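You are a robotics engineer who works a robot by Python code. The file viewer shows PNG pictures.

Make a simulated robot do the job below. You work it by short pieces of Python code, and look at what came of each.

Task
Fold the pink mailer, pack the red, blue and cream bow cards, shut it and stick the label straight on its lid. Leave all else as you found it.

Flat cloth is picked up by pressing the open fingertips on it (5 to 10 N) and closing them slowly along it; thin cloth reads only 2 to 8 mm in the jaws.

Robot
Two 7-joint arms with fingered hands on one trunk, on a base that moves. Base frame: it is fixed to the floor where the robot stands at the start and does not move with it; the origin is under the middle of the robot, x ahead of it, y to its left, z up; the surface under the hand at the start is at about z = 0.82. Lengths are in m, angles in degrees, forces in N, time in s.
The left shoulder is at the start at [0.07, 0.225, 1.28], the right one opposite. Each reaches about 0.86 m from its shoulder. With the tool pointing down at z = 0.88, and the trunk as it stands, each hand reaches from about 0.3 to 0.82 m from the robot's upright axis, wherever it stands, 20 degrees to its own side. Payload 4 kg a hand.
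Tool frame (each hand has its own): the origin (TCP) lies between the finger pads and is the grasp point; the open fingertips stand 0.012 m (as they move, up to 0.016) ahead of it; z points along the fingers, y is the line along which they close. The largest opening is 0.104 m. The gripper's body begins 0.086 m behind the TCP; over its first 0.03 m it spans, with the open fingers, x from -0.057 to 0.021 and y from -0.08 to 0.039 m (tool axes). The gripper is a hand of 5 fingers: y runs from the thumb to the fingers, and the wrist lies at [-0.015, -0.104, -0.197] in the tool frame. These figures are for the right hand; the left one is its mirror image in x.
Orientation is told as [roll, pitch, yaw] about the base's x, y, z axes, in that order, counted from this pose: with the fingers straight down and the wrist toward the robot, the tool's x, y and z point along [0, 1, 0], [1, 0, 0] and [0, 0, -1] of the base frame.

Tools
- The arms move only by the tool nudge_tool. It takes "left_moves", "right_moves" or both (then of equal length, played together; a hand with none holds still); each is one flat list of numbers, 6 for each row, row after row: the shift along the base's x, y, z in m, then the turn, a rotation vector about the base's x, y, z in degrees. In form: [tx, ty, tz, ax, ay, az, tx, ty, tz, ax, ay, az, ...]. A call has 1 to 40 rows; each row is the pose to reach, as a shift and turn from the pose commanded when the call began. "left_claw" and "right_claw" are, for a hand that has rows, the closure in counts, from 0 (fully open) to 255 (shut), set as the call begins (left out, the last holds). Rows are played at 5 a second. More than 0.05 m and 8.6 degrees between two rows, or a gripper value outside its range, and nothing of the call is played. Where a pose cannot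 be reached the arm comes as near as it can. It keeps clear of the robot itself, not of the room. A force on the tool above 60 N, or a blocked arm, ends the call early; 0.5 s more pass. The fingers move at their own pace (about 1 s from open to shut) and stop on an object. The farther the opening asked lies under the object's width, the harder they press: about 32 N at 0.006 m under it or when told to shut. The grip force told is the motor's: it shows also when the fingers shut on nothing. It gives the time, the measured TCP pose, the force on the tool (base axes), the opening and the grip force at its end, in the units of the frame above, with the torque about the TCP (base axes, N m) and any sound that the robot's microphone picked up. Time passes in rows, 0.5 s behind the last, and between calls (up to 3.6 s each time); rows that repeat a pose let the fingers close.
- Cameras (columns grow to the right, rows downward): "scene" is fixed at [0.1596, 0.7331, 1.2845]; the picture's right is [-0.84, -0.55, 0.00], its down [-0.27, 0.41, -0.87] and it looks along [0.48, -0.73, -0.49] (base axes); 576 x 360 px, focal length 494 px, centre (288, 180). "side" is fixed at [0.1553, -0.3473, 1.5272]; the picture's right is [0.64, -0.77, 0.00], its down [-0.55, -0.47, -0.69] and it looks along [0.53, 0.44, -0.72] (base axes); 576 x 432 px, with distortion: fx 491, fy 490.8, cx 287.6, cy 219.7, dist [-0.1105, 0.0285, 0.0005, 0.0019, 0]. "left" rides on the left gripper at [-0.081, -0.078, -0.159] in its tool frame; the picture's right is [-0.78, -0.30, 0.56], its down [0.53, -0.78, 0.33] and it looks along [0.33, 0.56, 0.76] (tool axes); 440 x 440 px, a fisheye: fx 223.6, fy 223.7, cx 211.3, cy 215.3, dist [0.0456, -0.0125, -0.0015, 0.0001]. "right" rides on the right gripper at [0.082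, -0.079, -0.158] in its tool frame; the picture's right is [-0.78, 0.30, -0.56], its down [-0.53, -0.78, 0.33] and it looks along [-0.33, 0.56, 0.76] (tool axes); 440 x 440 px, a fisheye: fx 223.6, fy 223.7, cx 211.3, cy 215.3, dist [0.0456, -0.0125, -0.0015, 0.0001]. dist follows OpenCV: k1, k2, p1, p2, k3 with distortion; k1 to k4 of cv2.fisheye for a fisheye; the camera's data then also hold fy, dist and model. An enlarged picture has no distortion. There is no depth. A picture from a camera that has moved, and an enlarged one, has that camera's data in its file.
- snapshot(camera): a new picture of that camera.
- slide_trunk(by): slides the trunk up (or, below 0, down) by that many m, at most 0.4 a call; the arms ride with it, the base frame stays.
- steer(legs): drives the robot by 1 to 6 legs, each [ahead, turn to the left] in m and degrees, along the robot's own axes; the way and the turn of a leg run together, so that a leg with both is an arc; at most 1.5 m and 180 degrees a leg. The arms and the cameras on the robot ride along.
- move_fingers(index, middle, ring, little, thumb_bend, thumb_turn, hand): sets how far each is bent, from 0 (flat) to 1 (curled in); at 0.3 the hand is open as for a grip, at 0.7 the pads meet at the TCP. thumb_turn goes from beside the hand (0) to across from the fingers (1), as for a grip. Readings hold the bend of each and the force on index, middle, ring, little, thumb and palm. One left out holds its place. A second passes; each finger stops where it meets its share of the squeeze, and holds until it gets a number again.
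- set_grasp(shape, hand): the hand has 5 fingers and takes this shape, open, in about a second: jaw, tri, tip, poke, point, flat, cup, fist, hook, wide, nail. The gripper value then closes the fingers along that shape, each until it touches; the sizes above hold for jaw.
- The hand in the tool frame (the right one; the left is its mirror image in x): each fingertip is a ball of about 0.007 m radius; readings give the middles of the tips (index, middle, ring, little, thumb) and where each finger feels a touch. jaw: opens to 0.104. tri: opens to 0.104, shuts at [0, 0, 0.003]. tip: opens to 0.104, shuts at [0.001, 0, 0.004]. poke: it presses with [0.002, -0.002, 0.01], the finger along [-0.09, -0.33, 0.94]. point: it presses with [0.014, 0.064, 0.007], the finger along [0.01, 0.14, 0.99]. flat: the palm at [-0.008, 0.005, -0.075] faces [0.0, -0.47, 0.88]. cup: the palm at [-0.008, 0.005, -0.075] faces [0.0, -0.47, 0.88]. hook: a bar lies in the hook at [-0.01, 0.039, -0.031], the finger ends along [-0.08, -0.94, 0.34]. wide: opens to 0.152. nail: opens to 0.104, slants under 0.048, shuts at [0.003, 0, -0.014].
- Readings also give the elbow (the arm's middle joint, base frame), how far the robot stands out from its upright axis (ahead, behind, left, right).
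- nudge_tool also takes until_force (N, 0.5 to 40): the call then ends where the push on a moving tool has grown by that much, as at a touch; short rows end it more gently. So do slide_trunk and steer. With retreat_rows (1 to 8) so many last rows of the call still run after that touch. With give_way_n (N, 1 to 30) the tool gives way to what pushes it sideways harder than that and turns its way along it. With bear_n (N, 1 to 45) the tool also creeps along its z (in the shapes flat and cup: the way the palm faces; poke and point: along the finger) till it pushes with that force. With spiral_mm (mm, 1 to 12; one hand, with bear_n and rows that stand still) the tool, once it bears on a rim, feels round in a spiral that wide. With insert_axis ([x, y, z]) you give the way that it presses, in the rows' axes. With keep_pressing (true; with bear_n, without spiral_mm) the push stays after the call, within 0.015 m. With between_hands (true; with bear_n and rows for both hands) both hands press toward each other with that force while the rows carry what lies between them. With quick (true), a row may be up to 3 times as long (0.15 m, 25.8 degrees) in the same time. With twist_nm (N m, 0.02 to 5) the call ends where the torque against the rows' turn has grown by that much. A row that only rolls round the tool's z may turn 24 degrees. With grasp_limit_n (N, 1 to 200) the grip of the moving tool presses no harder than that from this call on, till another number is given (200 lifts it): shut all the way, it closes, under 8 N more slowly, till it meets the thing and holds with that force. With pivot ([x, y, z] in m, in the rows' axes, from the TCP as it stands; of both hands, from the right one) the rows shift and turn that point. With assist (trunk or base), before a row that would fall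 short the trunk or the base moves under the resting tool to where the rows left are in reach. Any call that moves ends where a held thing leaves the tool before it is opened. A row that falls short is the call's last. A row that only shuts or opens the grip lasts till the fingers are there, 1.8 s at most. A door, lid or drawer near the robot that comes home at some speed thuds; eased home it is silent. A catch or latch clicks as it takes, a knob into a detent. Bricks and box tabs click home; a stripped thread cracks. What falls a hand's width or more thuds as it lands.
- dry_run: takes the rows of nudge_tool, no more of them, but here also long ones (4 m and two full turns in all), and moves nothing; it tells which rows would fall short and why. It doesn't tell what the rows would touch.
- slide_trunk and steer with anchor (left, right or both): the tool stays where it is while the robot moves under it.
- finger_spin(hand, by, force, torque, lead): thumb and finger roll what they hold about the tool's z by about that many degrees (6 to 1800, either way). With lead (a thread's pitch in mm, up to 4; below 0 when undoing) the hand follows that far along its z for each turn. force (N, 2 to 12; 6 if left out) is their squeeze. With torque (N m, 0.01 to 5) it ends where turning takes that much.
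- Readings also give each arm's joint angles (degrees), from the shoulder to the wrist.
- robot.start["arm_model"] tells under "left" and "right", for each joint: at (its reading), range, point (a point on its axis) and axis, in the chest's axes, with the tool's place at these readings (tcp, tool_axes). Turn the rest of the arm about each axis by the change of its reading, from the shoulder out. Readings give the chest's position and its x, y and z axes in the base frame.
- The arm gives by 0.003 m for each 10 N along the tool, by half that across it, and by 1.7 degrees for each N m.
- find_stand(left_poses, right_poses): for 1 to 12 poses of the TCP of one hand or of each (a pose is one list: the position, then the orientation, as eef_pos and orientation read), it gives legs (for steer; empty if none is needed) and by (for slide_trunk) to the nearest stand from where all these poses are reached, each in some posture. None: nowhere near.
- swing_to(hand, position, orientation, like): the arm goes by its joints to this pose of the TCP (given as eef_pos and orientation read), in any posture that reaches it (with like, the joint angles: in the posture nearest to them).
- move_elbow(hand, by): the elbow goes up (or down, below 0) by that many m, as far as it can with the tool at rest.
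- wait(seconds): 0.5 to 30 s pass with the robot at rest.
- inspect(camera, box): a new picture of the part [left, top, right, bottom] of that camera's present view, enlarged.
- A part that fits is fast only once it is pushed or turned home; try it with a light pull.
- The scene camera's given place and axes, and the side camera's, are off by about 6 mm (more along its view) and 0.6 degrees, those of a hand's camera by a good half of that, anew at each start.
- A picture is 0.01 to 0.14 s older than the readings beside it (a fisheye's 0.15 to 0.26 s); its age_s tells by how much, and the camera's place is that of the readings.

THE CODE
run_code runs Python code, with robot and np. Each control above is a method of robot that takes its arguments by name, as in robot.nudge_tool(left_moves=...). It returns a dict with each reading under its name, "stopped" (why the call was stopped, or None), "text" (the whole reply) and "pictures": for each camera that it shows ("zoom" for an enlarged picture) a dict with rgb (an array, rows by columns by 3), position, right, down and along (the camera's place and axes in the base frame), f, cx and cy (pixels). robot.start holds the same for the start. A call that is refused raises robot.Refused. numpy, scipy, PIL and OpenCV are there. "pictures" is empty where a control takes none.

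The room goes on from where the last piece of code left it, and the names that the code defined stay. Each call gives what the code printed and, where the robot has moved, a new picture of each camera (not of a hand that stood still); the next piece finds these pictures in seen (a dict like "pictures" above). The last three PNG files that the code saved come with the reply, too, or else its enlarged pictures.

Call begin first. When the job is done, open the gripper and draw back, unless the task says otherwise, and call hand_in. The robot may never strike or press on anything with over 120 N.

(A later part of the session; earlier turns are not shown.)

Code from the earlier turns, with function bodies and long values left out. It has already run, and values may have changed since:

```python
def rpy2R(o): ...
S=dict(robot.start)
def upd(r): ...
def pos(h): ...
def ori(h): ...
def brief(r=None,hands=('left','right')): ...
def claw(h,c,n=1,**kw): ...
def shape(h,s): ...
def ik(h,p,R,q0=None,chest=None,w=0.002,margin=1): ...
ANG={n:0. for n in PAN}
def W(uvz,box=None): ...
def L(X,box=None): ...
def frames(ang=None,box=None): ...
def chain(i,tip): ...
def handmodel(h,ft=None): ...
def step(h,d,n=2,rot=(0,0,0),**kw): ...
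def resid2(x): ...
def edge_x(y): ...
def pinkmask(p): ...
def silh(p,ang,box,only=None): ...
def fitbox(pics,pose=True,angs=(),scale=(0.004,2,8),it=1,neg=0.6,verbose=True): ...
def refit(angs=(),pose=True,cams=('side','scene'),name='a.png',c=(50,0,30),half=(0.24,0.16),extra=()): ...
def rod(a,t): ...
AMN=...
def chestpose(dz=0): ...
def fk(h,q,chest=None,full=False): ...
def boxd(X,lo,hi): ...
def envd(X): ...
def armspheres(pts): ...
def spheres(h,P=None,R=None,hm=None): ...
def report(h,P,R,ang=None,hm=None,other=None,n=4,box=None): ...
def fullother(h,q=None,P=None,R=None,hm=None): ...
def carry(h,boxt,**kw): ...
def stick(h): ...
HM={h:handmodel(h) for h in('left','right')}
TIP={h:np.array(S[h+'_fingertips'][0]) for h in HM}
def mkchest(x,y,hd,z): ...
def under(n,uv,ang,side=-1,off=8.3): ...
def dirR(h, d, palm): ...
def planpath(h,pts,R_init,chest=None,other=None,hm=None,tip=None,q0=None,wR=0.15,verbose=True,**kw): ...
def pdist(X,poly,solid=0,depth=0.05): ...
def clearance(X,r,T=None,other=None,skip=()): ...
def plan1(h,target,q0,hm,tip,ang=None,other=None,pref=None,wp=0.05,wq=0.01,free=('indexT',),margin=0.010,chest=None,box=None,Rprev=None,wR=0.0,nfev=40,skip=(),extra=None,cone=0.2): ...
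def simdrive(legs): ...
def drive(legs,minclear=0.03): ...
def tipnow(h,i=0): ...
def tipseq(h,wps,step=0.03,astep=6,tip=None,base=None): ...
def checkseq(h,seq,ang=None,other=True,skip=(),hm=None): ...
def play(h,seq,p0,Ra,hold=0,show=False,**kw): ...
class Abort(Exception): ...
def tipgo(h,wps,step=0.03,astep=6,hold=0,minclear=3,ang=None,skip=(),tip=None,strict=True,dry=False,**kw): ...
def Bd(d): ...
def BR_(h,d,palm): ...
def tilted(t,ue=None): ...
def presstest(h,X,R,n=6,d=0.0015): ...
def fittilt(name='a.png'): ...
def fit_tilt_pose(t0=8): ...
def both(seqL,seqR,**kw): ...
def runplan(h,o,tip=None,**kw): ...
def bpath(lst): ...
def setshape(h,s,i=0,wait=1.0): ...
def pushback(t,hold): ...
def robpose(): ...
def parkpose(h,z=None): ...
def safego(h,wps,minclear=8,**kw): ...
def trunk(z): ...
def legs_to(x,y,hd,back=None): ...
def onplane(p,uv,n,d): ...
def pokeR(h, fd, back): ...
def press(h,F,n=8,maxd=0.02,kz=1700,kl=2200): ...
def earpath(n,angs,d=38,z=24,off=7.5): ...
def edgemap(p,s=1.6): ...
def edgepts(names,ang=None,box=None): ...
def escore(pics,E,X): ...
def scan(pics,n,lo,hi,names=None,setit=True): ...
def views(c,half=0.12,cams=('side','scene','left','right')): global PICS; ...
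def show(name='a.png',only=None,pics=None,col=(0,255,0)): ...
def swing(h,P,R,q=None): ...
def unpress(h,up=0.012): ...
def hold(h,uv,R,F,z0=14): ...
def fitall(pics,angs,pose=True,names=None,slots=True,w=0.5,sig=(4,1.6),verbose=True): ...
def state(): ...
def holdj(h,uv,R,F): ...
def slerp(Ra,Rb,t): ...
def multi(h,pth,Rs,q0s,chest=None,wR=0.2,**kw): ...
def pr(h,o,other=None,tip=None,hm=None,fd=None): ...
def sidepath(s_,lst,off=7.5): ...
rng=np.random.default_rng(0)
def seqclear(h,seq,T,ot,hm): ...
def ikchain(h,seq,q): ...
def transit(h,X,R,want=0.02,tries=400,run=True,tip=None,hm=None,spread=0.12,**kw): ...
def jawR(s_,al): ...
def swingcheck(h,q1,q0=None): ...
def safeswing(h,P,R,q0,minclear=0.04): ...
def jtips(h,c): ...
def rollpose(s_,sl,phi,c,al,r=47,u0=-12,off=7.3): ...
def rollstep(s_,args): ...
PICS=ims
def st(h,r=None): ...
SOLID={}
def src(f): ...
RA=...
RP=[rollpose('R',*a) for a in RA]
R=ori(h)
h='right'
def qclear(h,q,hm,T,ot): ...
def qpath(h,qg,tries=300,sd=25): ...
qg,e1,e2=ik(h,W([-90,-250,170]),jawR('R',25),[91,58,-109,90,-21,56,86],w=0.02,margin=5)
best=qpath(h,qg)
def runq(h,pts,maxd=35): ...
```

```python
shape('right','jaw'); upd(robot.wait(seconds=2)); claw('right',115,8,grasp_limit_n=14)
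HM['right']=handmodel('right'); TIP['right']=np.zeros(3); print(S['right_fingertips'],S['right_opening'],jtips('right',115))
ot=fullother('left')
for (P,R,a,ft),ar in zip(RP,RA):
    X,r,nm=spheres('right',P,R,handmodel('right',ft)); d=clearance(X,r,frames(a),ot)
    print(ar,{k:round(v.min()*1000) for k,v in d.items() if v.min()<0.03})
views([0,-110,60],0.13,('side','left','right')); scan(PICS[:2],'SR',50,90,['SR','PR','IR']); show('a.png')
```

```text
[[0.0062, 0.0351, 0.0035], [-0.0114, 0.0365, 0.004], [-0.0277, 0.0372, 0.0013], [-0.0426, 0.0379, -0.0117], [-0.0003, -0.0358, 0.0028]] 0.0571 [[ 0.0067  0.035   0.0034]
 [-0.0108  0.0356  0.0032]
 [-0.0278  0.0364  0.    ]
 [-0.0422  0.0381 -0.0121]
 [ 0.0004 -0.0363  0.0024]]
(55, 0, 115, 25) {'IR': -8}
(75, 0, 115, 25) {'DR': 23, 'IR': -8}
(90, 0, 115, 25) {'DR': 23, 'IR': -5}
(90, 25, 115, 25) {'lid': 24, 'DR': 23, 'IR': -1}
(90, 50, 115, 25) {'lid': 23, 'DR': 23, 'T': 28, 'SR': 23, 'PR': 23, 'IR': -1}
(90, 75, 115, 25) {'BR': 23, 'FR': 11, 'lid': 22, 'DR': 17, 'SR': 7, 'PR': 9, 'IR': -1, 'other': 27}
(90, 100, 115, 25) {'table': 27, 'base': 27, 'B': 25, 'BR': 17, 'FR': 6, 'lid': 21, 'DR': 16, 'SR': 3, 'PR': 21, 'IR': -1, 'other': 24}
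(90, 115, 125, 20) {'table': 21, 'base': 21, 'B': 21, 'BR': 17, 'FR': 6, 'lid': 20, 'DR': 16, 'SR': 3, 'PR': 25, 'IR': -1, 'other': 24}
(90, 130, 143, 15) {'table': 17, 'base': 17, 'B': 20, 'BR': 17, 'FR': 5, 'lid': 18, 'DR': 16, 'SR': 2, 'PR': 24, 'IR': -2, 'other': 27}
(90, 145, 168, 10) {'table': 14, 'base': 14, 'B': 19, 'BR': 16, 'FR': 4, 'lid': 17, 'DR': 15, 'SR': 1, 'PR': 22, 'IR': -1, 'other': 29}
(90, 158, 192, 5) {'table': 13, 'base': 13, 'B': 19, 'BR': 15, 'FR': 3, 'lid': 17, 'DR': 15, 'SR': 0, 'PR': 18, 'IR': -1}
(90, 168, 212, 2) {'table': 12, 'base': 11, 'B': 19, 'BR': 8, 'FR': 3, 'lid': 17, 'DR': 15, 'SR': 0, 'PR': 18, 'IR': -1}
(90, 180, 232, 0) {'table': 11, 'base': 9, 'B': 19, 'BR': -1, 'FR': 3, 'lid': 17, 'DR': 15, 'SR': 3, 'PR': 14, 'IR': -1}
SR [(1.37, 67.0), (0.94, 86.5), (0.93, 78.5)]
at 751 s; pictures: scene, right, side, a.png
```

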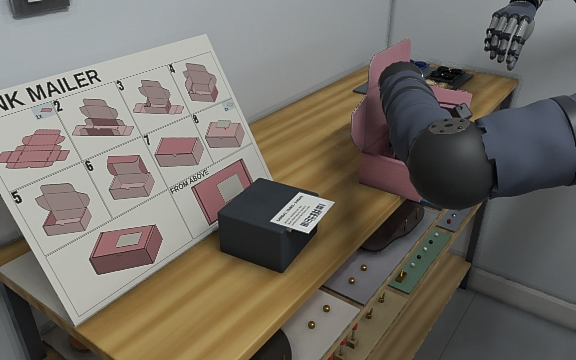

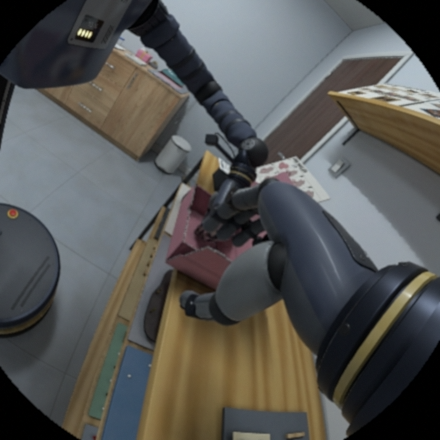

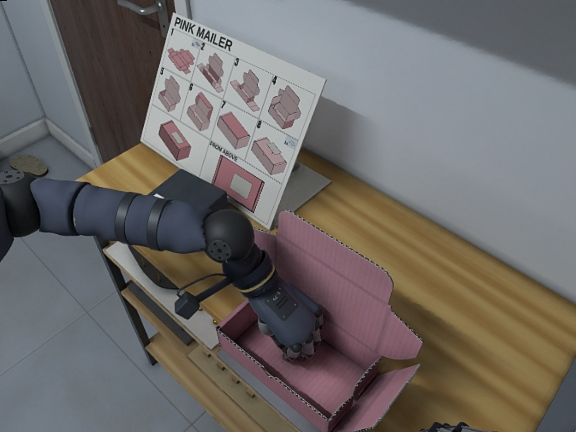

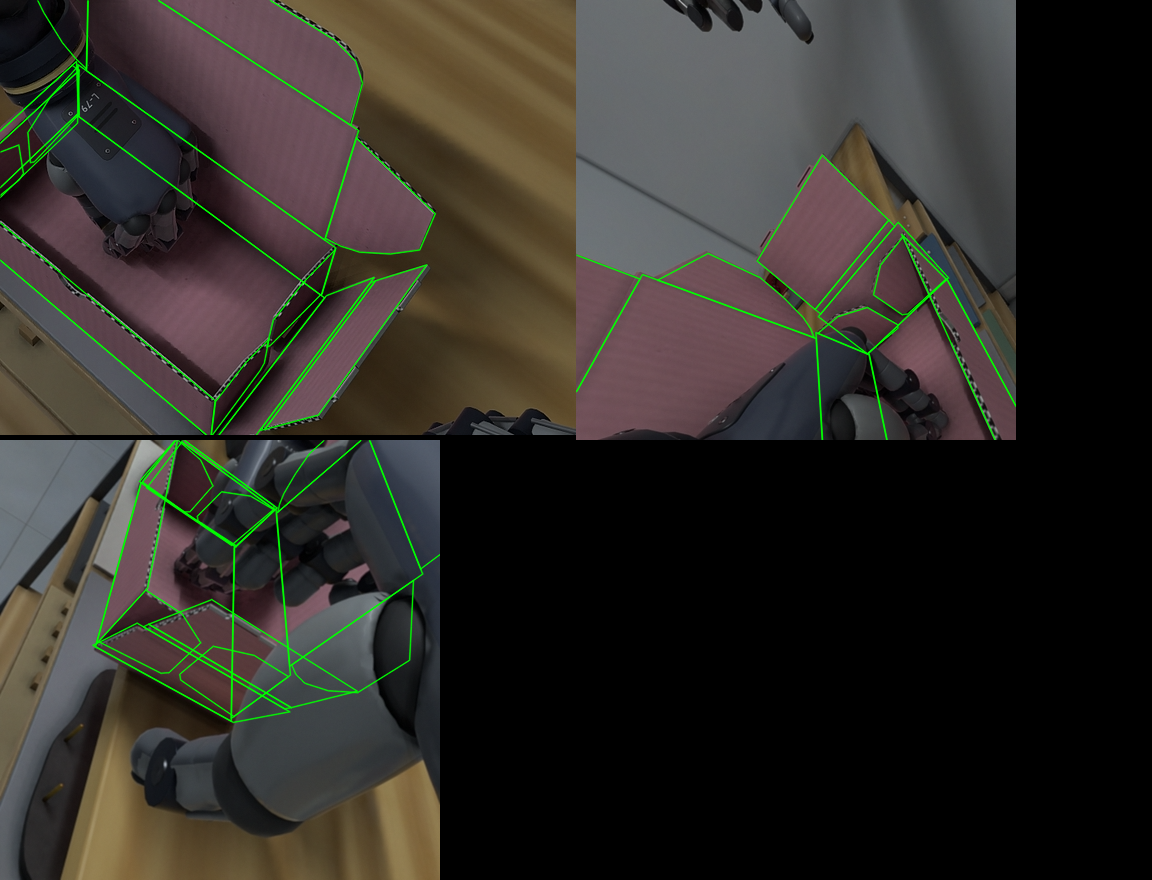

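```python
h='right'
P,R,a,ft=RP[0]
transit(h,P+Bd([0,-0.012,0]),R,want=0.015)
tipgo(h,[(p[0],p[1]) for p in RP[:3]],0.008,4,minclear=None); st(h)
tipgo(h,[(p[0],p[1]) for p in RP[3:7]],0.008,4,minclear=None); st(h); ANG.update(RP[6][2]); brief()
views([0,-100,50],0.10,('side','left','right')); show('a.png',only=['base','F','B','SR','PR','IR'])
```

```text
right tip [ -17.5 -194.9   92.7] F [-0.9, 1.1, -0.2] ff [0.1, 0.0, 0.1, 0.0, 0.0, 0.0] q [  89   59 -106   88  -23   58   86]
right tip [ -18.6 -114.4  114.4] F [0.3, 0.1, 0.8] ff [0.0, 0.3, 0.1, 0.1, 0.0, 0.1] q [  92   53 -106   95  -25   48   96]
right mid [  -0.6 -114.5  113.4] thumb [ -12.1 -179.1   85.2] open 0.0566 F [0.11, 0.11, -0.05] [0.0, 0.3, 0.1, 0.1, 0.0, 0.1]
right tip [-17.5 -54.2  64.7] F [0.1, -1.4, 1.6] ff [0.0, 1.2, 0.0, 0.0, 0.0, 0.0] q [  85   45 -106   94  -26   39   94]
right mid [ -0.2 -53.7  65.3] thumb [ -11.7 -120.7   34.6] open 0.0574 F [0.11, 0.11, -0.05] [0.0, 1.2, 0.0, 0.0, 0.0, 0.0]
t=758.3 stopped=None
 left p=[0.4376, -0.1114, 0.8346] o=[5.1, -0.3, -89.9] F=[-0.3, 1.0, 15.6] open=0.0001 ff=[27.1, 0.0, 0.0, 0.0, 0.0, 0.1]
 right p=[0.424, -0.2173, 0.8753] o=[0.0, -25.1, 89.4] F=[0.1, -1.4, 1.6] open=0.0574 ff=[0.0, 1.2, 0.0, 0.0, 0.0, 0.0]
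at 758 s; pictures: scene, right, side, a.png
```

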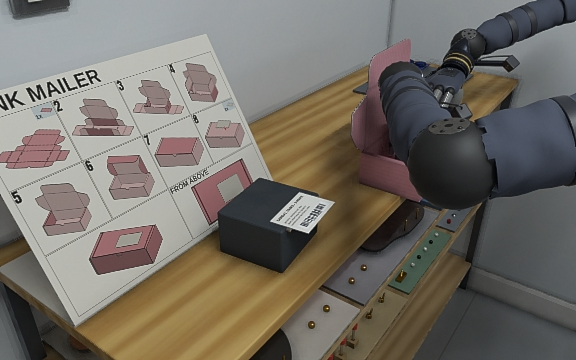

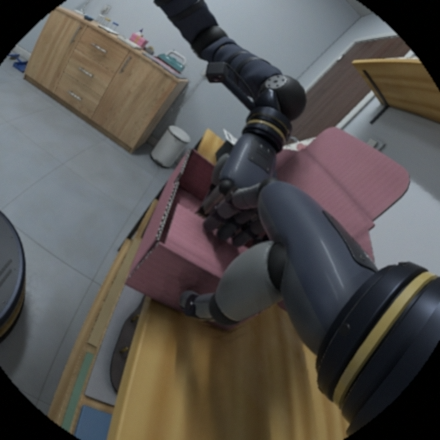

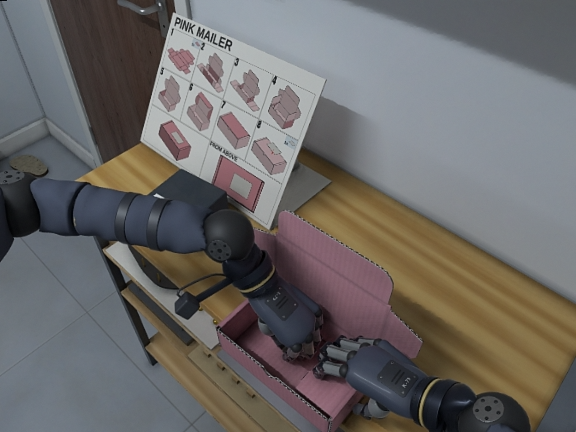

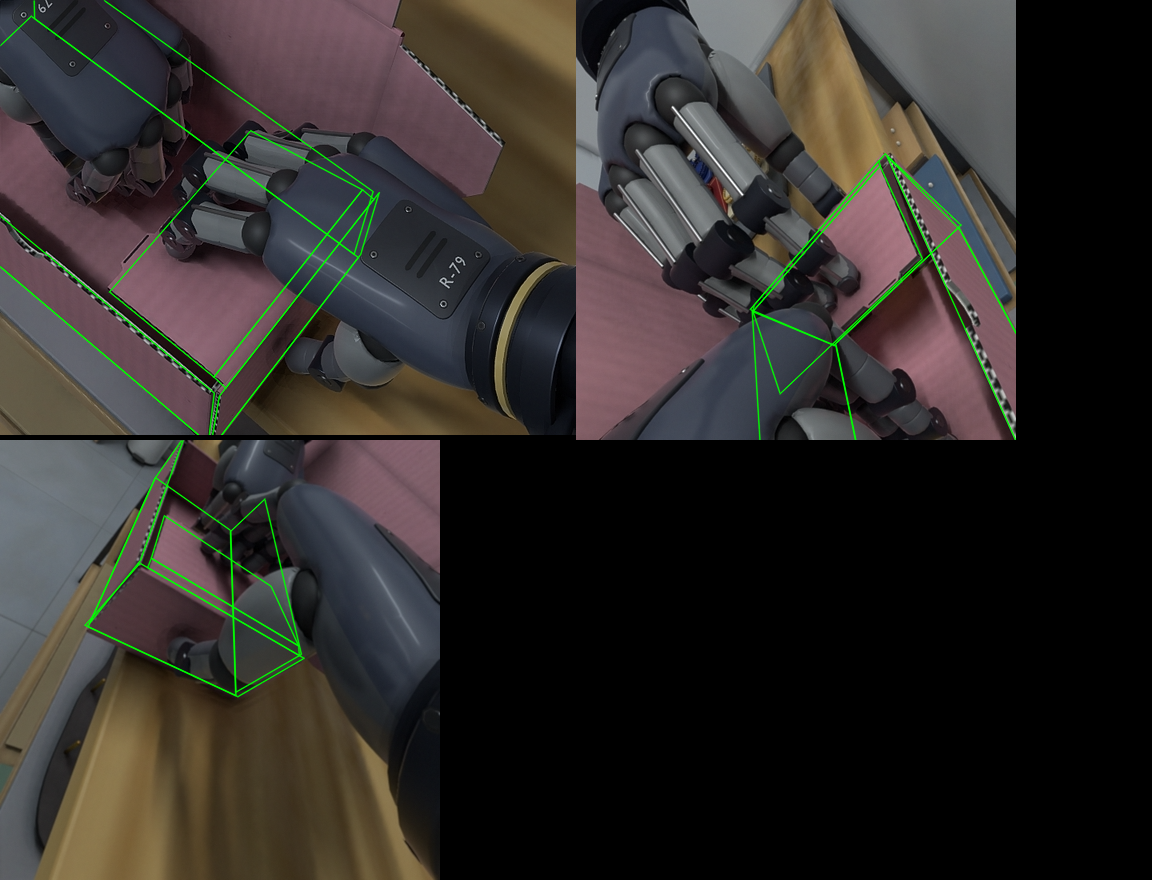

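```python
for a in RA[7:12]:
    r=rollstep('R',a); print('   F',S['right_wrist_force'],'L',S['left_wrist_force'])
views([0,-100,35],0.09,('side','left','right')); show('a.png',only=['base','F','B','SR','PR','IR'])
```

```text
right tip [-20.1 -54.2  49. ] F [0.2, 1.0, 1.5] ff [0.3, 0.9, 0.0, 0.0, 0.0, 0.0] q [  88   43 -110   94  -30   37   98]
   phi 115 mid [ -2.3 -54.3  49. ] thumb [ -13.6 -119.3   25.5] open 0.0532
t=760.3 stopped=None
   > right joints allow a turn about the tool's z of: [230.0, -360.0]
   F [0.2, 1.0, 1.5] L [-0.3, 0.2, 15.7]
right tip [-17.7 -60.4  37.4] F [-0.7, -0.6, 2.4] ff [1.6, 0.5, 0.4, 0.0, 3.3, 0.0] q [  93   41 -115   94  -33   36  103]
   phi 130 mid [ -1.6 -59.6  36.9] thumb [ -13.  -114.6   24.1] open 0.042
t=761.5 stopped=None
   > right joints allow a turn about the tool's z of: [40.0, -360.0]
   F [-0.7, -0.6, 2.4] L [0.2, 0.3, 15.8]
right tip [-17.8 -71.8  28.8] F [0.8, -1.5, 1.8] ff [1.8, 0.6, 0.0, 0.0, 4.3, 0.0] q [  97   38 -119   95  -37   35  108]
   phi 145 mid [ -0.1 -72.5  31. ] thumb [ -12.1 -114.8   24. ] open 0.0326
t=762.6 stopped=None
   > right joints allow a turn about the tool's z of: [30.0, -350.0]
   F [0.8, -1.5, 1.8] L [-0.2, 0.1, 15.4]
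right tip [-16.9 -79.5  22.8] F [1.0, -6.4, 5.8] ff [4.1, 1.1, 0.0, 0.2, 11.8, 0.0] q [ 100   35 -123   95  -39   34  113]
   phi 158 mid [ -0.7 -78.5  23.4] thumb [ -11.1 -114.1   21. ] open 0.028
t=763.7 stopped=None
   > right joints allow a turn about the tool's z of: [30.0, -320.0]
   F [1.0, -6.4, 5.8] L [0.5, 1.6, 15.3]
right tip [-17.  -79.5  21.5] F [1.1, -2.8, 8.1] ff [5.7, 2.2, 1.3, 0.0, 10.6, 0.0] q [ 103   33 -126   95  -40   34  116]
   phi 168 mid [ -0.7 -78.4  23.3] thumb [ -11.5 -114.2   21.5] open 0.028
t=764.6 stopped=None
   > right joints allow a turn about the tool's z of: [20.0, -320.0]
   F [1.1, -2.8, 8.1] L [-0.2, 0.7, 14.6]
at 765 s; pictures: scene, right, side, a.png
```

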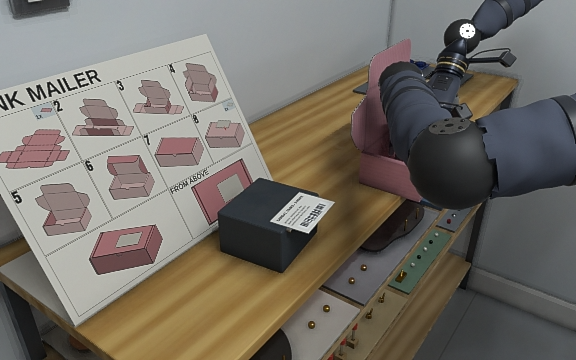

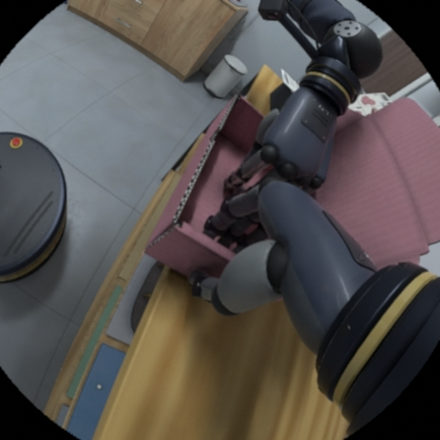

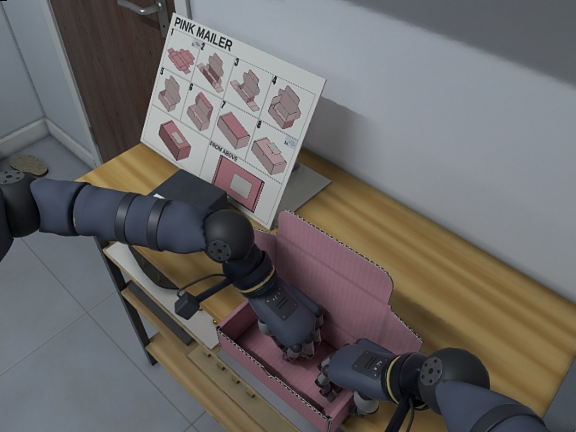

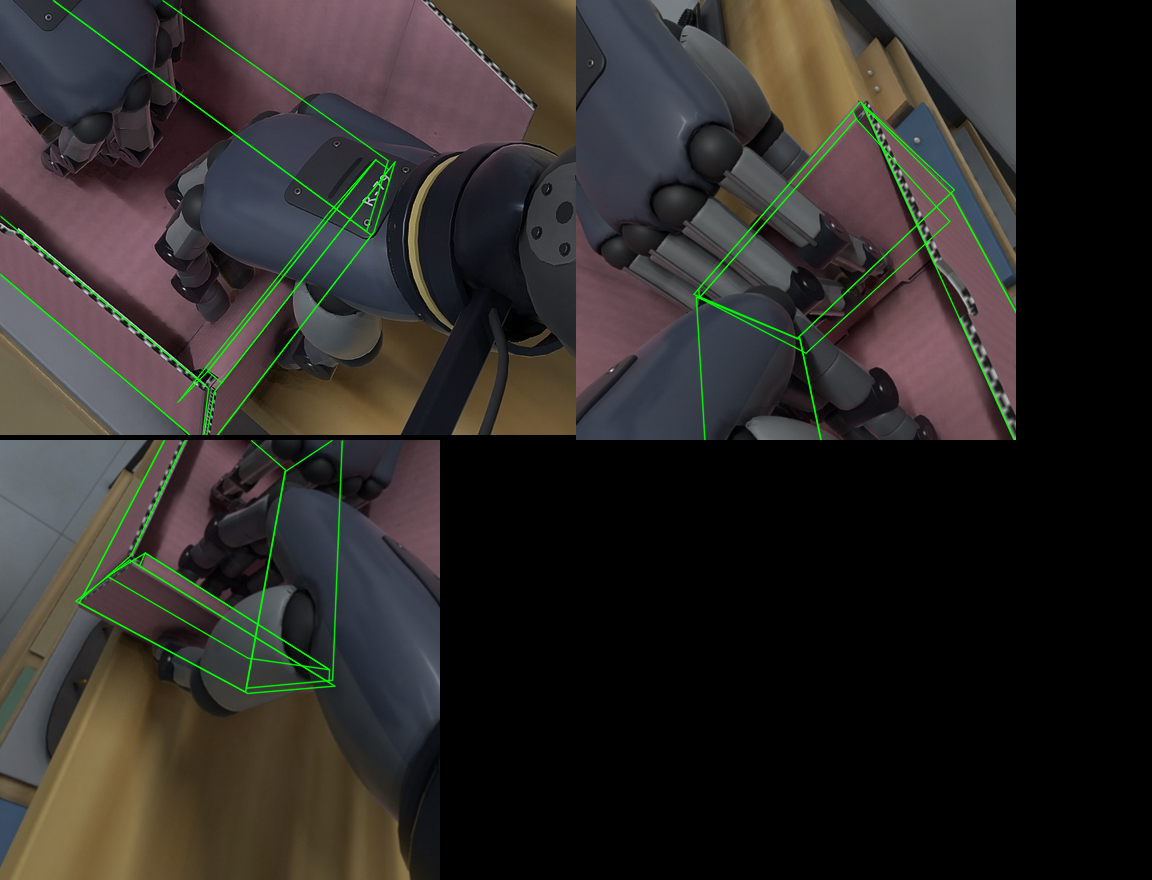

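```python
h='right'
step(h,[0,0,0.003],3); st(h)
f=np.array(S[h+'_mean force']); step(h,[0,np.clip(f[1]/2200,-0.002,0.002),np.clip(f[2]/1700,0,0.003)],3); st(h)
r=claw(h,255,6,grasp_limit_n=26); st(h,r)
```

```text
right mid [ -1.1 -78.5  24.2] thumb [ -11.4 -114.8   23.8] open 0.0246 F [2.1, -2.39, 3.6] [5.4, 2.4, 1.1, 0.0, 10.1, 0.0]
right mid [ -0.2 -80.1  23.9] thumb [ -11.3 -114.5   23.8] open 0.0233 F [1.97, -1.06, 1.43] [6.4, 2.5, 0.7, 0.0, 10.5, 0.0]
right mid [ -0.8 -86.8  24.6] thumb [ -12.2 -115.3   23.3] open 0.0164 F [2.26, -3.09, 1.74] [10.4, 4.2, 1.1, 0.0, 20.4, 0.0]
at 768 s; pictures: scene, right, side
```

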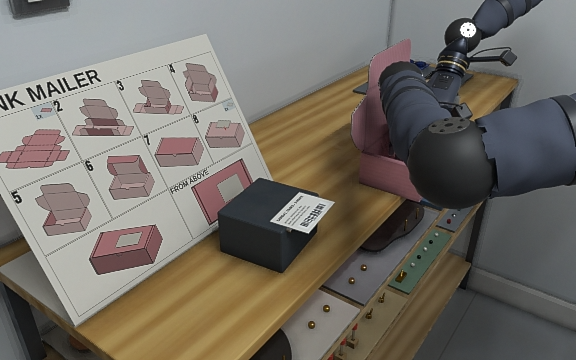

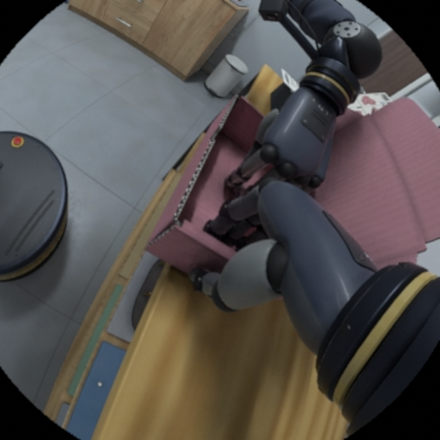

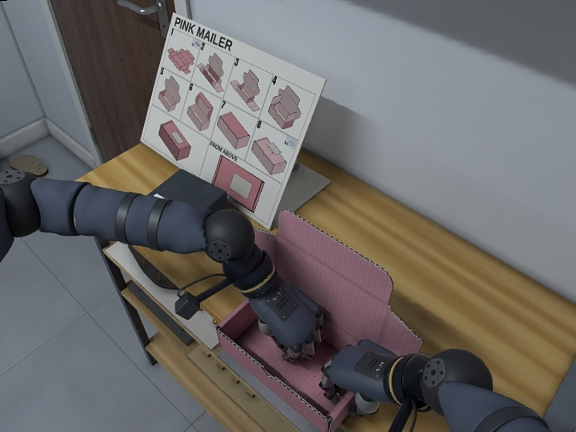

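```python
f=np.array(S[h+'_mean force']); r=step(h,[np.clip(f[0]/2200,-0.001,0.001),np.clip(f[1]/2200,-0.002,0.002),0.0012],4); st(h,r)
r=claw(h,255,6); st(h,r)
```

```text
right mid [ -1.6 -92.4  24.6] thumb [ -12.1 -111.5   24.2] open 0.0113 F [1.02, -6.82, 0.07] [8.5, 4.5, 0.8, 0.5, 20.9, 0.0]
right mid [ -1.8 -92.2  24.7] thumb [ -12.3 -111.3   24.3] open 0.0107 F [0.93, -6.94, -0.17] [8.3, 4.4, 0.8, 1.0, 21.1, 0.0]
at 772 s; pictures: scene, right, side
```

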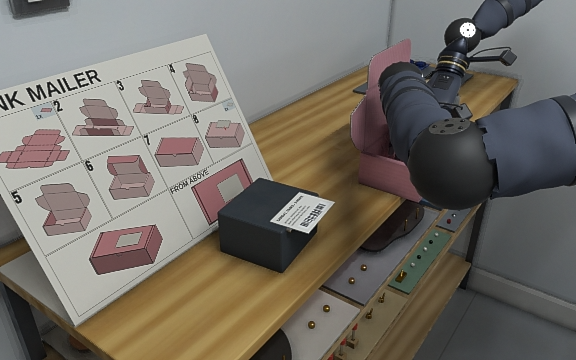

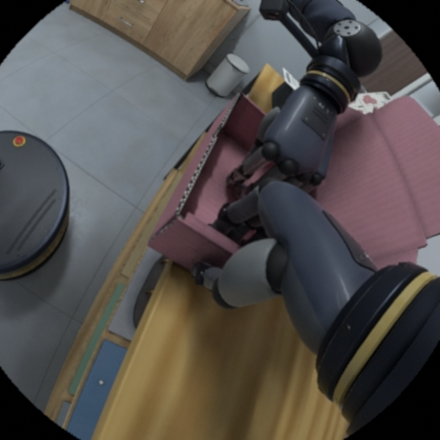

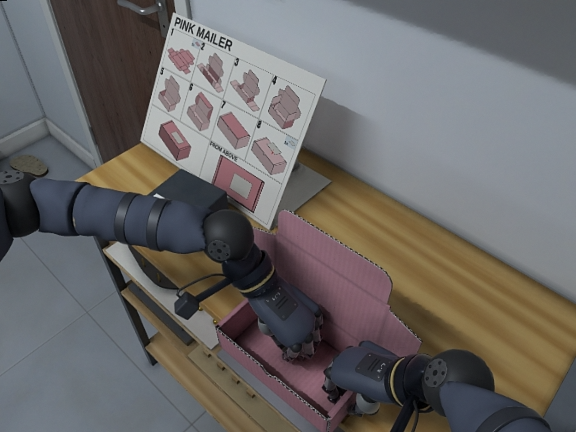

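```python
r=step(h,[0,-0.003,0],3); st(h,r)
r=step(h,[0,0,-0.003],4); st(h,r)
r=upd(robot.wait(seconds=4)); st(h,r)
r=step(h,[0,0,0.002],3); st(h,r)
r=claw(h,170,6); st(h,r)
views([0,-100,25],0.09,('side','left','right')); ANG.update(SR=90,PR=90,IR=90); show('a.png',only=['base','F','B','SR','PR','IR'])
```

```text
right mid [ -1.8 -92.9  24.9] thumb [ -12.3 -112.    24.5] open 0.0105 F [1.38, -2.29, -0.27] [9.6, 5.5, 1.2, 1.9, 20.2, 0.0]
right mid [ -1.8 -93.8  23.9] thumb [ -12.2 -112.9   23.5] open 0.0106 F [0.53, -2.12, 2.82] [10.5, 5.1, 1.4, 1.3, 20.7, 0.0]
right mid [ -1.1 -94.1  23.8] thumb [ -12.4 -112.8   23.5] open 0.0106 F [0.74, -2.47, 2.67] [10.0, 4.9, 1.9, 1.6, 20.7, 0.0]
right mid [ -1.  -94.1  23.9] thumb [ -12.3 -112.8   23.7] open 0.0105 F [0.06, -2.91, -0.3] [9.7, 4.7, 1.8, 1.5, 20.6, 0.0]
right mid [ -1.7 -79.3  23.4] thumb [ -12.7 -126.8   22.4] open 0.0332 F [0.14, -0.56, 0.15] [0.0, 0.0, 0.0, 0.0, 0.1, 0.1]
   > heard: click, click
at 781 s; pictures: scene, right, side, a.png
```

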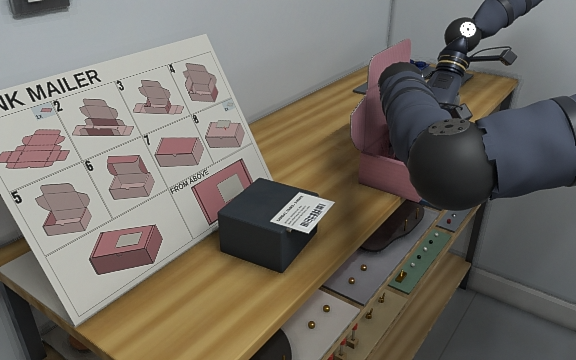

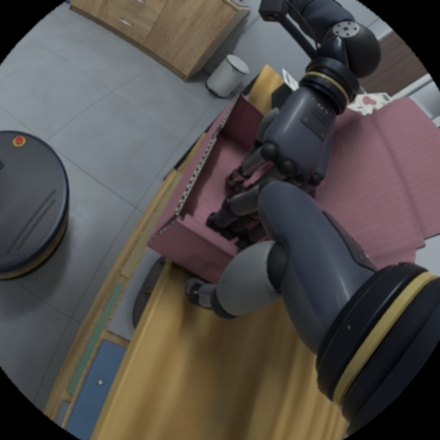

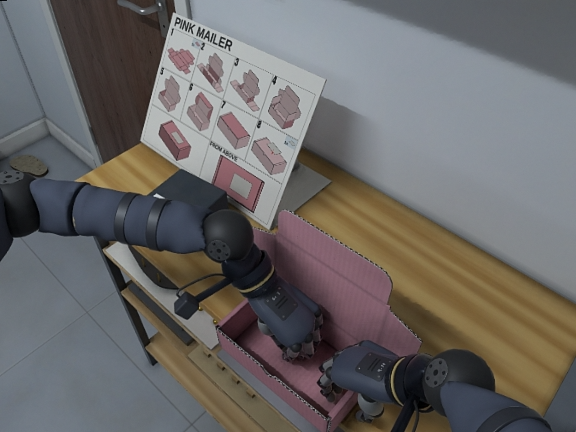

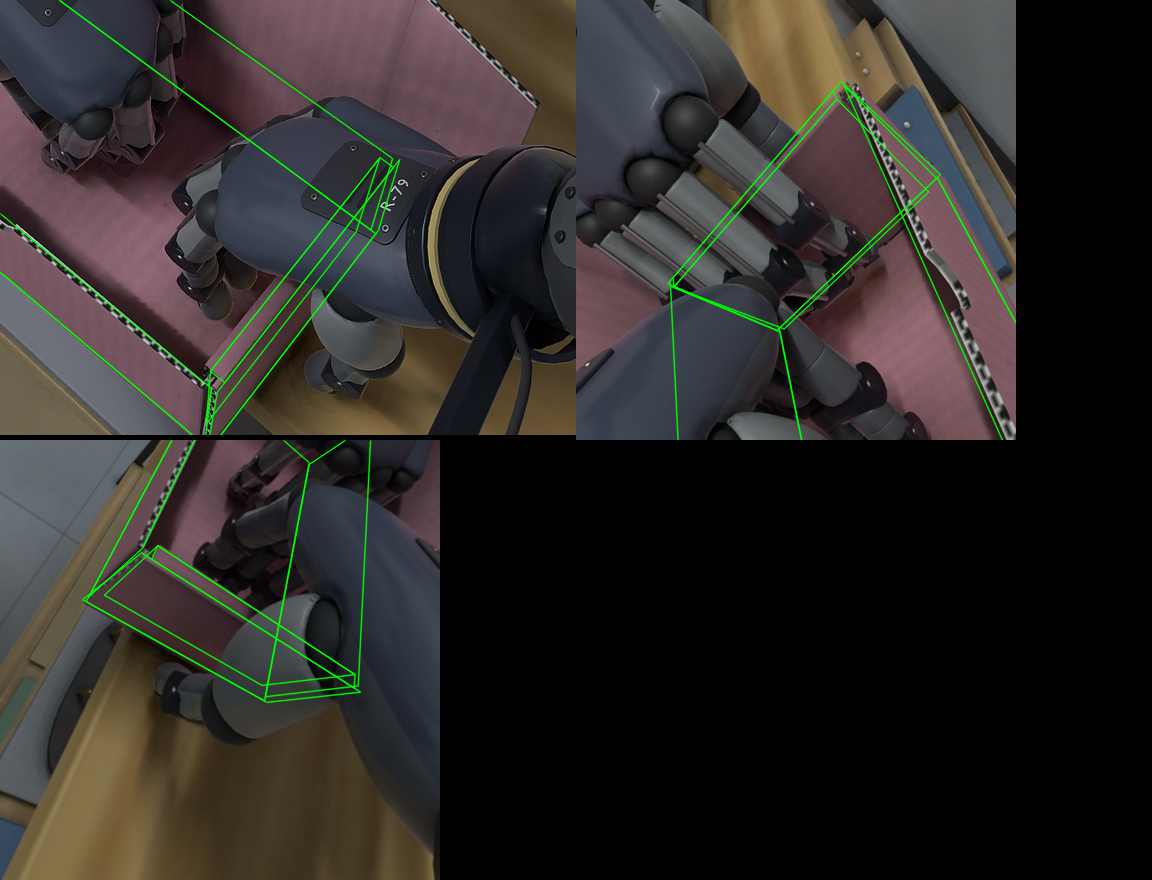

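```python
unpress('left',0.012)
tipgo('left',[(W([-10,30,130]),ori('left'))],minclear=2)
h='right'
R=jawR('R',0); print(L(pos(h)))
tipgo(h,[(W([-12,-104.5,30]),R)],minclear=None,step=0.004)
r=claw(h,255,6,grasp_limit_n=14); st(h,r)
views([0,0,30],0.16,('side','scene','left')); fitall(PICS,['lid']); show('a.png')
```

```text
left tip [-16.7  30.7 126.6] F [0.5, 0.0, -0.3] ff [0.0, 0.0, 0.1, 0.0, 0.0, 0.1] q [ 82  41 -77 104  99 -64 -29]
[ -11.2622 -103.7377   25.    ]
right tip [-20.5 -79.6  27.1] F [0.7, -0.7, -1.0] ff [0.0, 0.0, 0.1, 0.0, 0.0, 0.0] q [ 106   33 -127   97  -41   35  118]
right mid [ -3.1 -98.6  29.1] thumb [ -14.1 -117.6   29.1] open 0.0 F [-0.02, -0.17, 0.79] [11.5, 1.8, 1.2, 1.9, 16.4, 0.1]
BOX [ 0.4403 -0.1323  0.822 ] -2.8 edge u -29.8 {'F': 88.0, 'B': 89.3, 'BL': 93.4, 'BR': 96.0, 'FL': 96.2, 'FR': 90.8, 'lid': -2.3, 'T': 2.0, 'SL': 90.2, 'PL': 90.0, 'IL': 90.0, 'SR': 90.0, 'PR': 90.0, 'IR': 90.0}
at 788 s; pictures: scene, right, left, side, a.png
```

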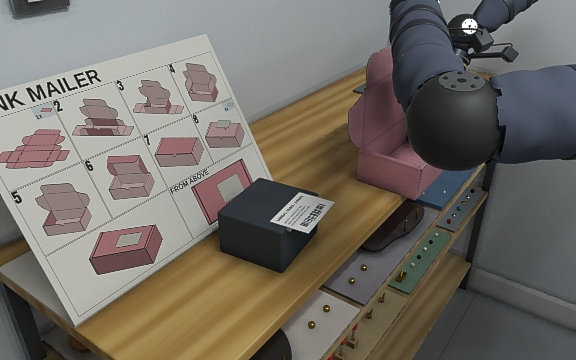

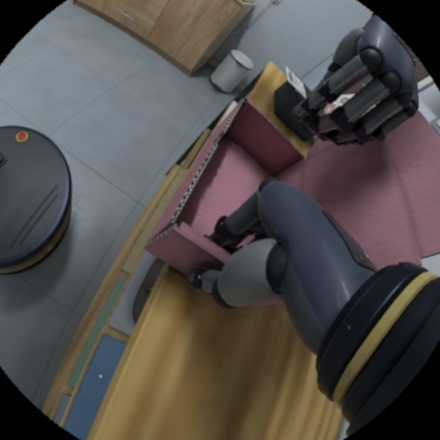

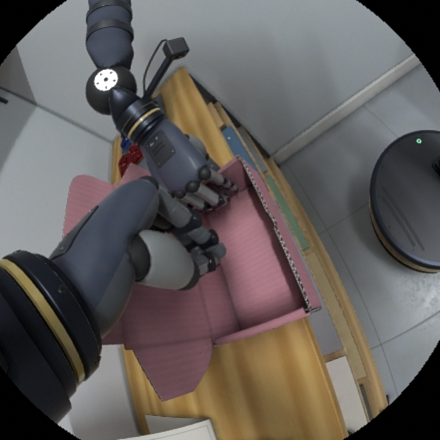

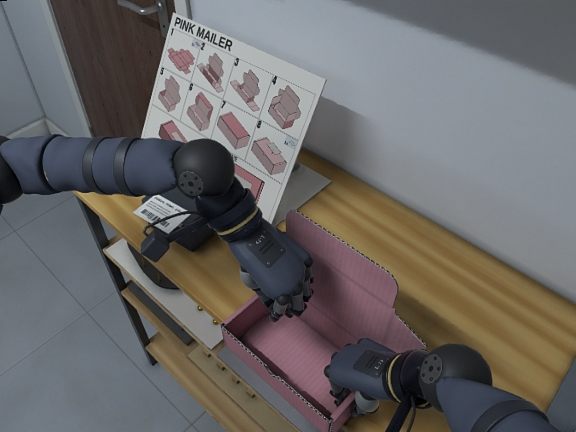

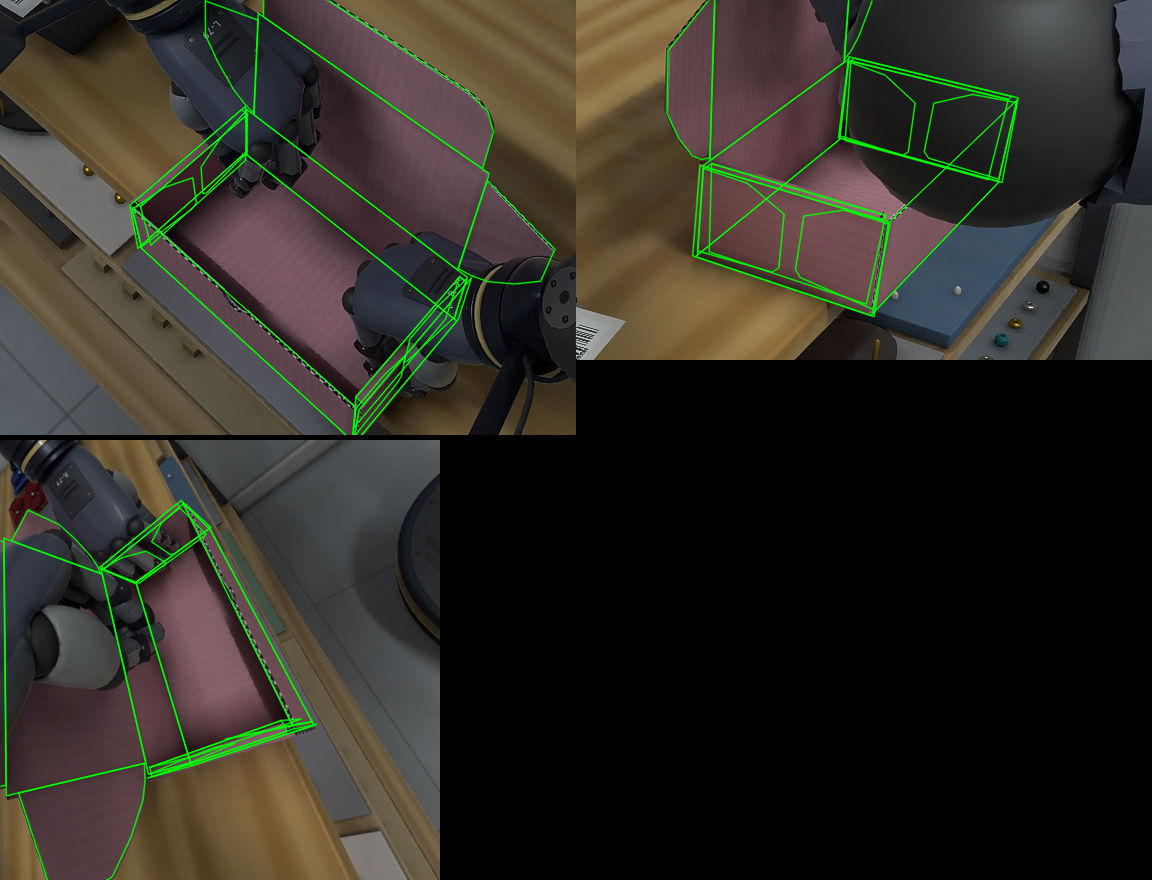

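```python
tgt={'O':np.array([0.510,-0.14,0.822]),'yaw':-2.4}
print(robot.dry_run(right_moves=[0.035,-0.004,0,0,0,0,0.07,-0.008,0,0,0,0])['text'][:200])
carry('right',tgt)
r=claw('right',170,6); 
tipgo('right',[(pos('right')+[0,0,0.09],ori('right'))],minclear=None,step=0.012)
views([0,0,60],0.17,('side','scene','left')); fitall(PICS,['lid']); show('a.png')
```

```text
every row is in reach
right fingertips at the last pose, as now bent (base frame): [[0.487, -0.236, 0.849], [0.504, -0.236, 0.852], [0.521, -0.237, 0.854], [0.536, -0.238, 0.866], [0.492, -0.255, 0.85
t=790.3 stopped=None
 right p=[0.4927, -0.2408, 0.8546] o=[0.0, -0.2, 89.6] F=[0.0, -0.2, 0.2] open=0.0 ff=[11.3, 2.3, 0.8, 1.3, 15.5, 0.0]
   > right joints allow a turn about the tool's z of: [30.0, -160.0]
right tip [-19.4 -76.9 117.6] F [-0.3, -1.0, 0.0] ff [0.1, 0.0, 0.0, 0.1, 0.0, 0.0] q [ 110   29 -121   79  -33   53  114]
BOX [ 0.5113 -0.1418  0.822 ] -3.31 edge u -101.2 {'F': 88.0, 'B': 89.3, 'BL': 93.4, 'BR': 96.0, 'FL': 96.2, 'FR': 90.8, 'lid': -2.3, 'T': 2.0, 'SL': 90.2, 'PL': 90.0, 'IL': 90.0, 'SR': 90.0, 'PR': 90.0, 'IR': 90.0}
at 795 s; pictures: scene, right, side, a.png
```

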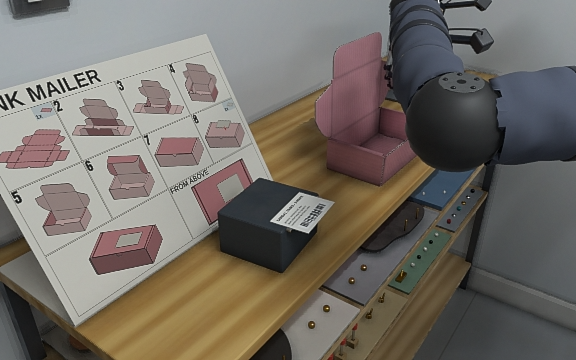

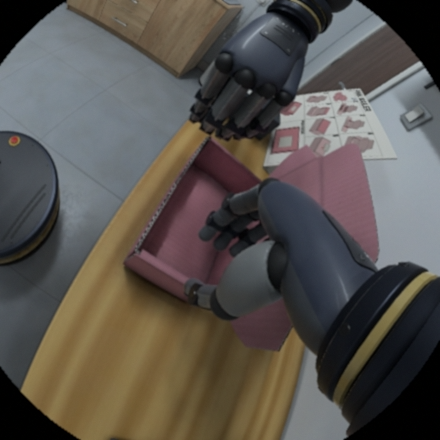

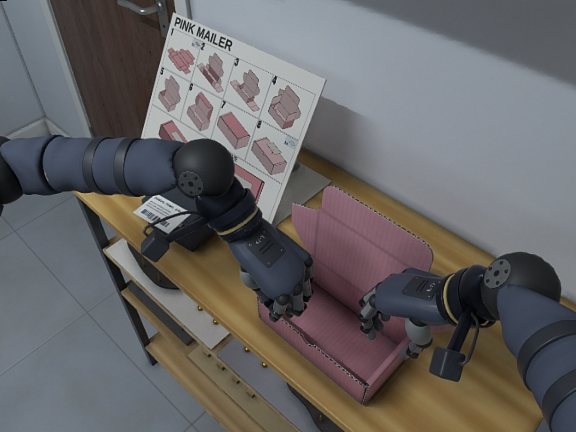

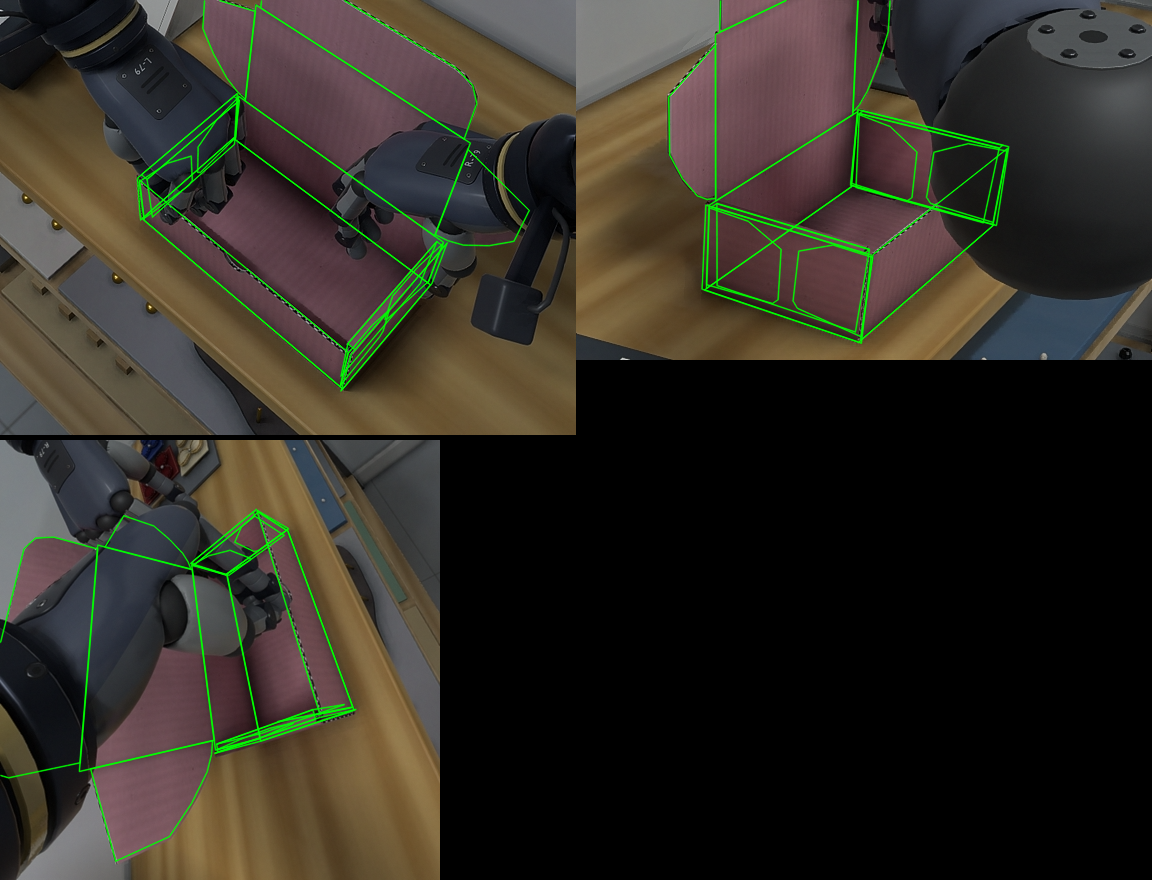

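```python
tipgo('right',[(pos('right')+[-0.06,-0.03,0.02],ori('right'))],minclear=2)
trunk(1.40)
for h in ('left','right'):
    P,R=parkpose(h); print(h,np.round(pos(h),3),np.round(P,3))
    try: transit(h,P+R@TIP[h],R)
    except Abort as e: print(e)
brief(); print(S['left_elbow'],S['right_elbow'],S['stands out'])
```

```text
right tip [ -77.9 -109.1  137.5] F [0.1, -0.4, 0.3] ff [0.0, 0.0, 0.0, 0.0, 0.0, 0.0] q [ 117   40 -124   96  -36   50  119]
chest [-0.0726, -0.1411, 1.3995] None
left [ 0.426 -0.098  1.22 ] [0.435 0.041 1.13 ]
left tip [-84.2 172.9 307.8] F [-0.4, 0.6, 0.7] ff [0.1, 0.0, 0.0, 0.0, 0.1, 0.1] q [ 46  60 -72 134  -1 -73  82]
right [ 0.434 -0.271  1.231] [ 0.421 -0.358  1.13 ]
  dry: right hand would fall short: row 12, 13 (row 12: joint 5, 7 at its end (1 is at the shoulder); short by 0.01 m and 8.0 degrees; another posture of the arm reaches the last pose; with assist the robot looks for a place from which t
no transit (1 clear)
t=802.4 stopped=None
 left p=[0.4357, 0.0419, 1.1321] o=[-0.2, -25.3, -1.7] F=[-0.4, 0.6, 0.7] open=0.0001 ff=[0.1, 0.0, 0.0, 0.0, 0.1, 0.1]
 right p=[0.4335, -0.2708, 1.2314] o=[0.0, -0.2, 89.5] F=[-0.6, 0.5, -0.4] open=0.0355 ff=[0.0, 0.0, 0.0, 0.0, 0.0, 0.0]
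[0.1478, 0.3537, 1.2785] [0.2236, -0.572, 1.5153] [0.583, 0.27, 0.571, 0.502]
at 802 s; pictures: scene, right, left, side
```

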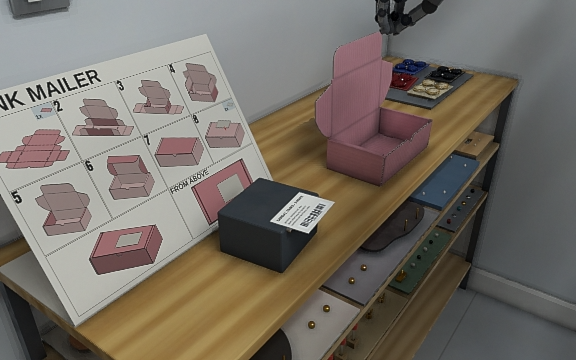

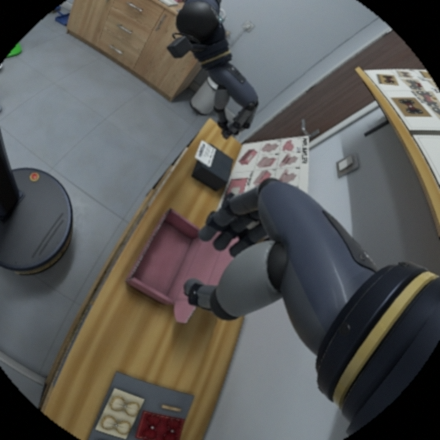

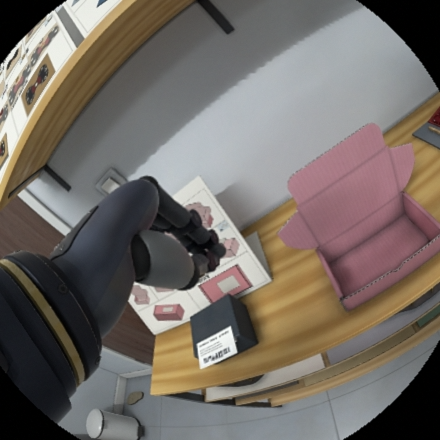

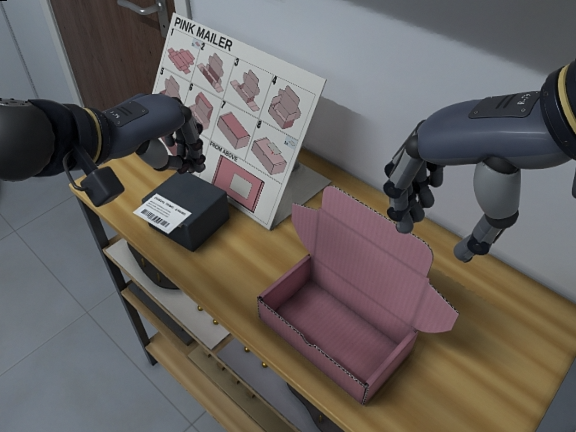

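```python
h='right'; P,R=parkpose(h)
for q0 in ([46,60,-72,134,-1,-73,82],[30,35,-40,90,20,-40,40]):
    qg,e1,e2=ik(h,P,R,q0,w=0.02,margin=5); print(np.round(qg),e1,e2)
P2=np.array([0.48,-0.40,1.08]); R2=rpy2R([0,-10,0])
qg,e1,e2=ik(h,P2,R2,[30,35,-40,90,20,-40,40],w=0.02,margin=5); print(np.round(qg),e1,e2,S[h+'_joint angles'])
best=qpath(h,qg,tries=120)
for b in best[:2]:
    print(round(b[0],3),np.round(b[2],3))
    for q in b[1]: print('   ',np.round(q),np.round(fk(h,q)[0],3))
```

```text
[ 46.  60. -72. 134.  -1. -73.  81.] 5.706294006038965e-05 0.00014143801301789538
[ 13.  43. -32. 134.  -2. -72.  52.] 0.006352992458174576 0.006196397096883556
[ 28.  47. -38. 113.  23. -67.  45.] 0.004016473426120116 0.003151232573003265 [117.7, 39.3, -124.6, 96.0, -35.9, 49.5, 118.5]
38 c0 0.10684108761171283 c1 0.1491858260784702
0.52 [0.107 0.11  0.114 0.118 0.123 0.127 0.132 0.13  0.126 0.125 0.125 0.126 0.129 0.131 0.126 0.123 0.12  0.117 0.117 0.118 0.118 0.107 0.105 0.11
 0.121 0.127 0.131 0.133 0.146 0.149]
    [ 118.   39. -125.   96.  -36.   50.  118.] [ 0.432 -0.271  1.232]
    [  99.   43. -107.  105.  -20.   22.   89.] [ 0.434 -0.147  1.256]
    [ 63.  48. -79. 111. -11.  -4.  79.] [ 0.482 -0.169  1.234]
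    [ 28.  47. -38. 113.  23. -67.  45.] [ 0.48 -0.4   1.08]
0.523 [0.107 0.103 0.099 0.096 0.092 0.089 0.085 0.081 0.077 0.072 0.072 0.076 0.078 0.078 0.078 0.076 0.074 0.071 0.068 0.067 0.067 0.059 0.06  0.068
 0.083 0.103 0.128 0.144 0.15  0.149]
    [ 118.   39. -125.   96.  -36.   50.  118.] [ 0.432 -0.271  1.232]
    [ 112.   31. -119.   87.  -22.   40.  113.] [ 0.479 -0.176  1.261]
    [ 75.  49. -86. 101. -19.   6.  87.] [ 0.533 -0.209  1.255]
    [ 28.  47. -38. 113.  23. -67.  45.] [ 0.48 -0.4   1.08]
at 802 s; pictures: none, as the robot has not moved
```

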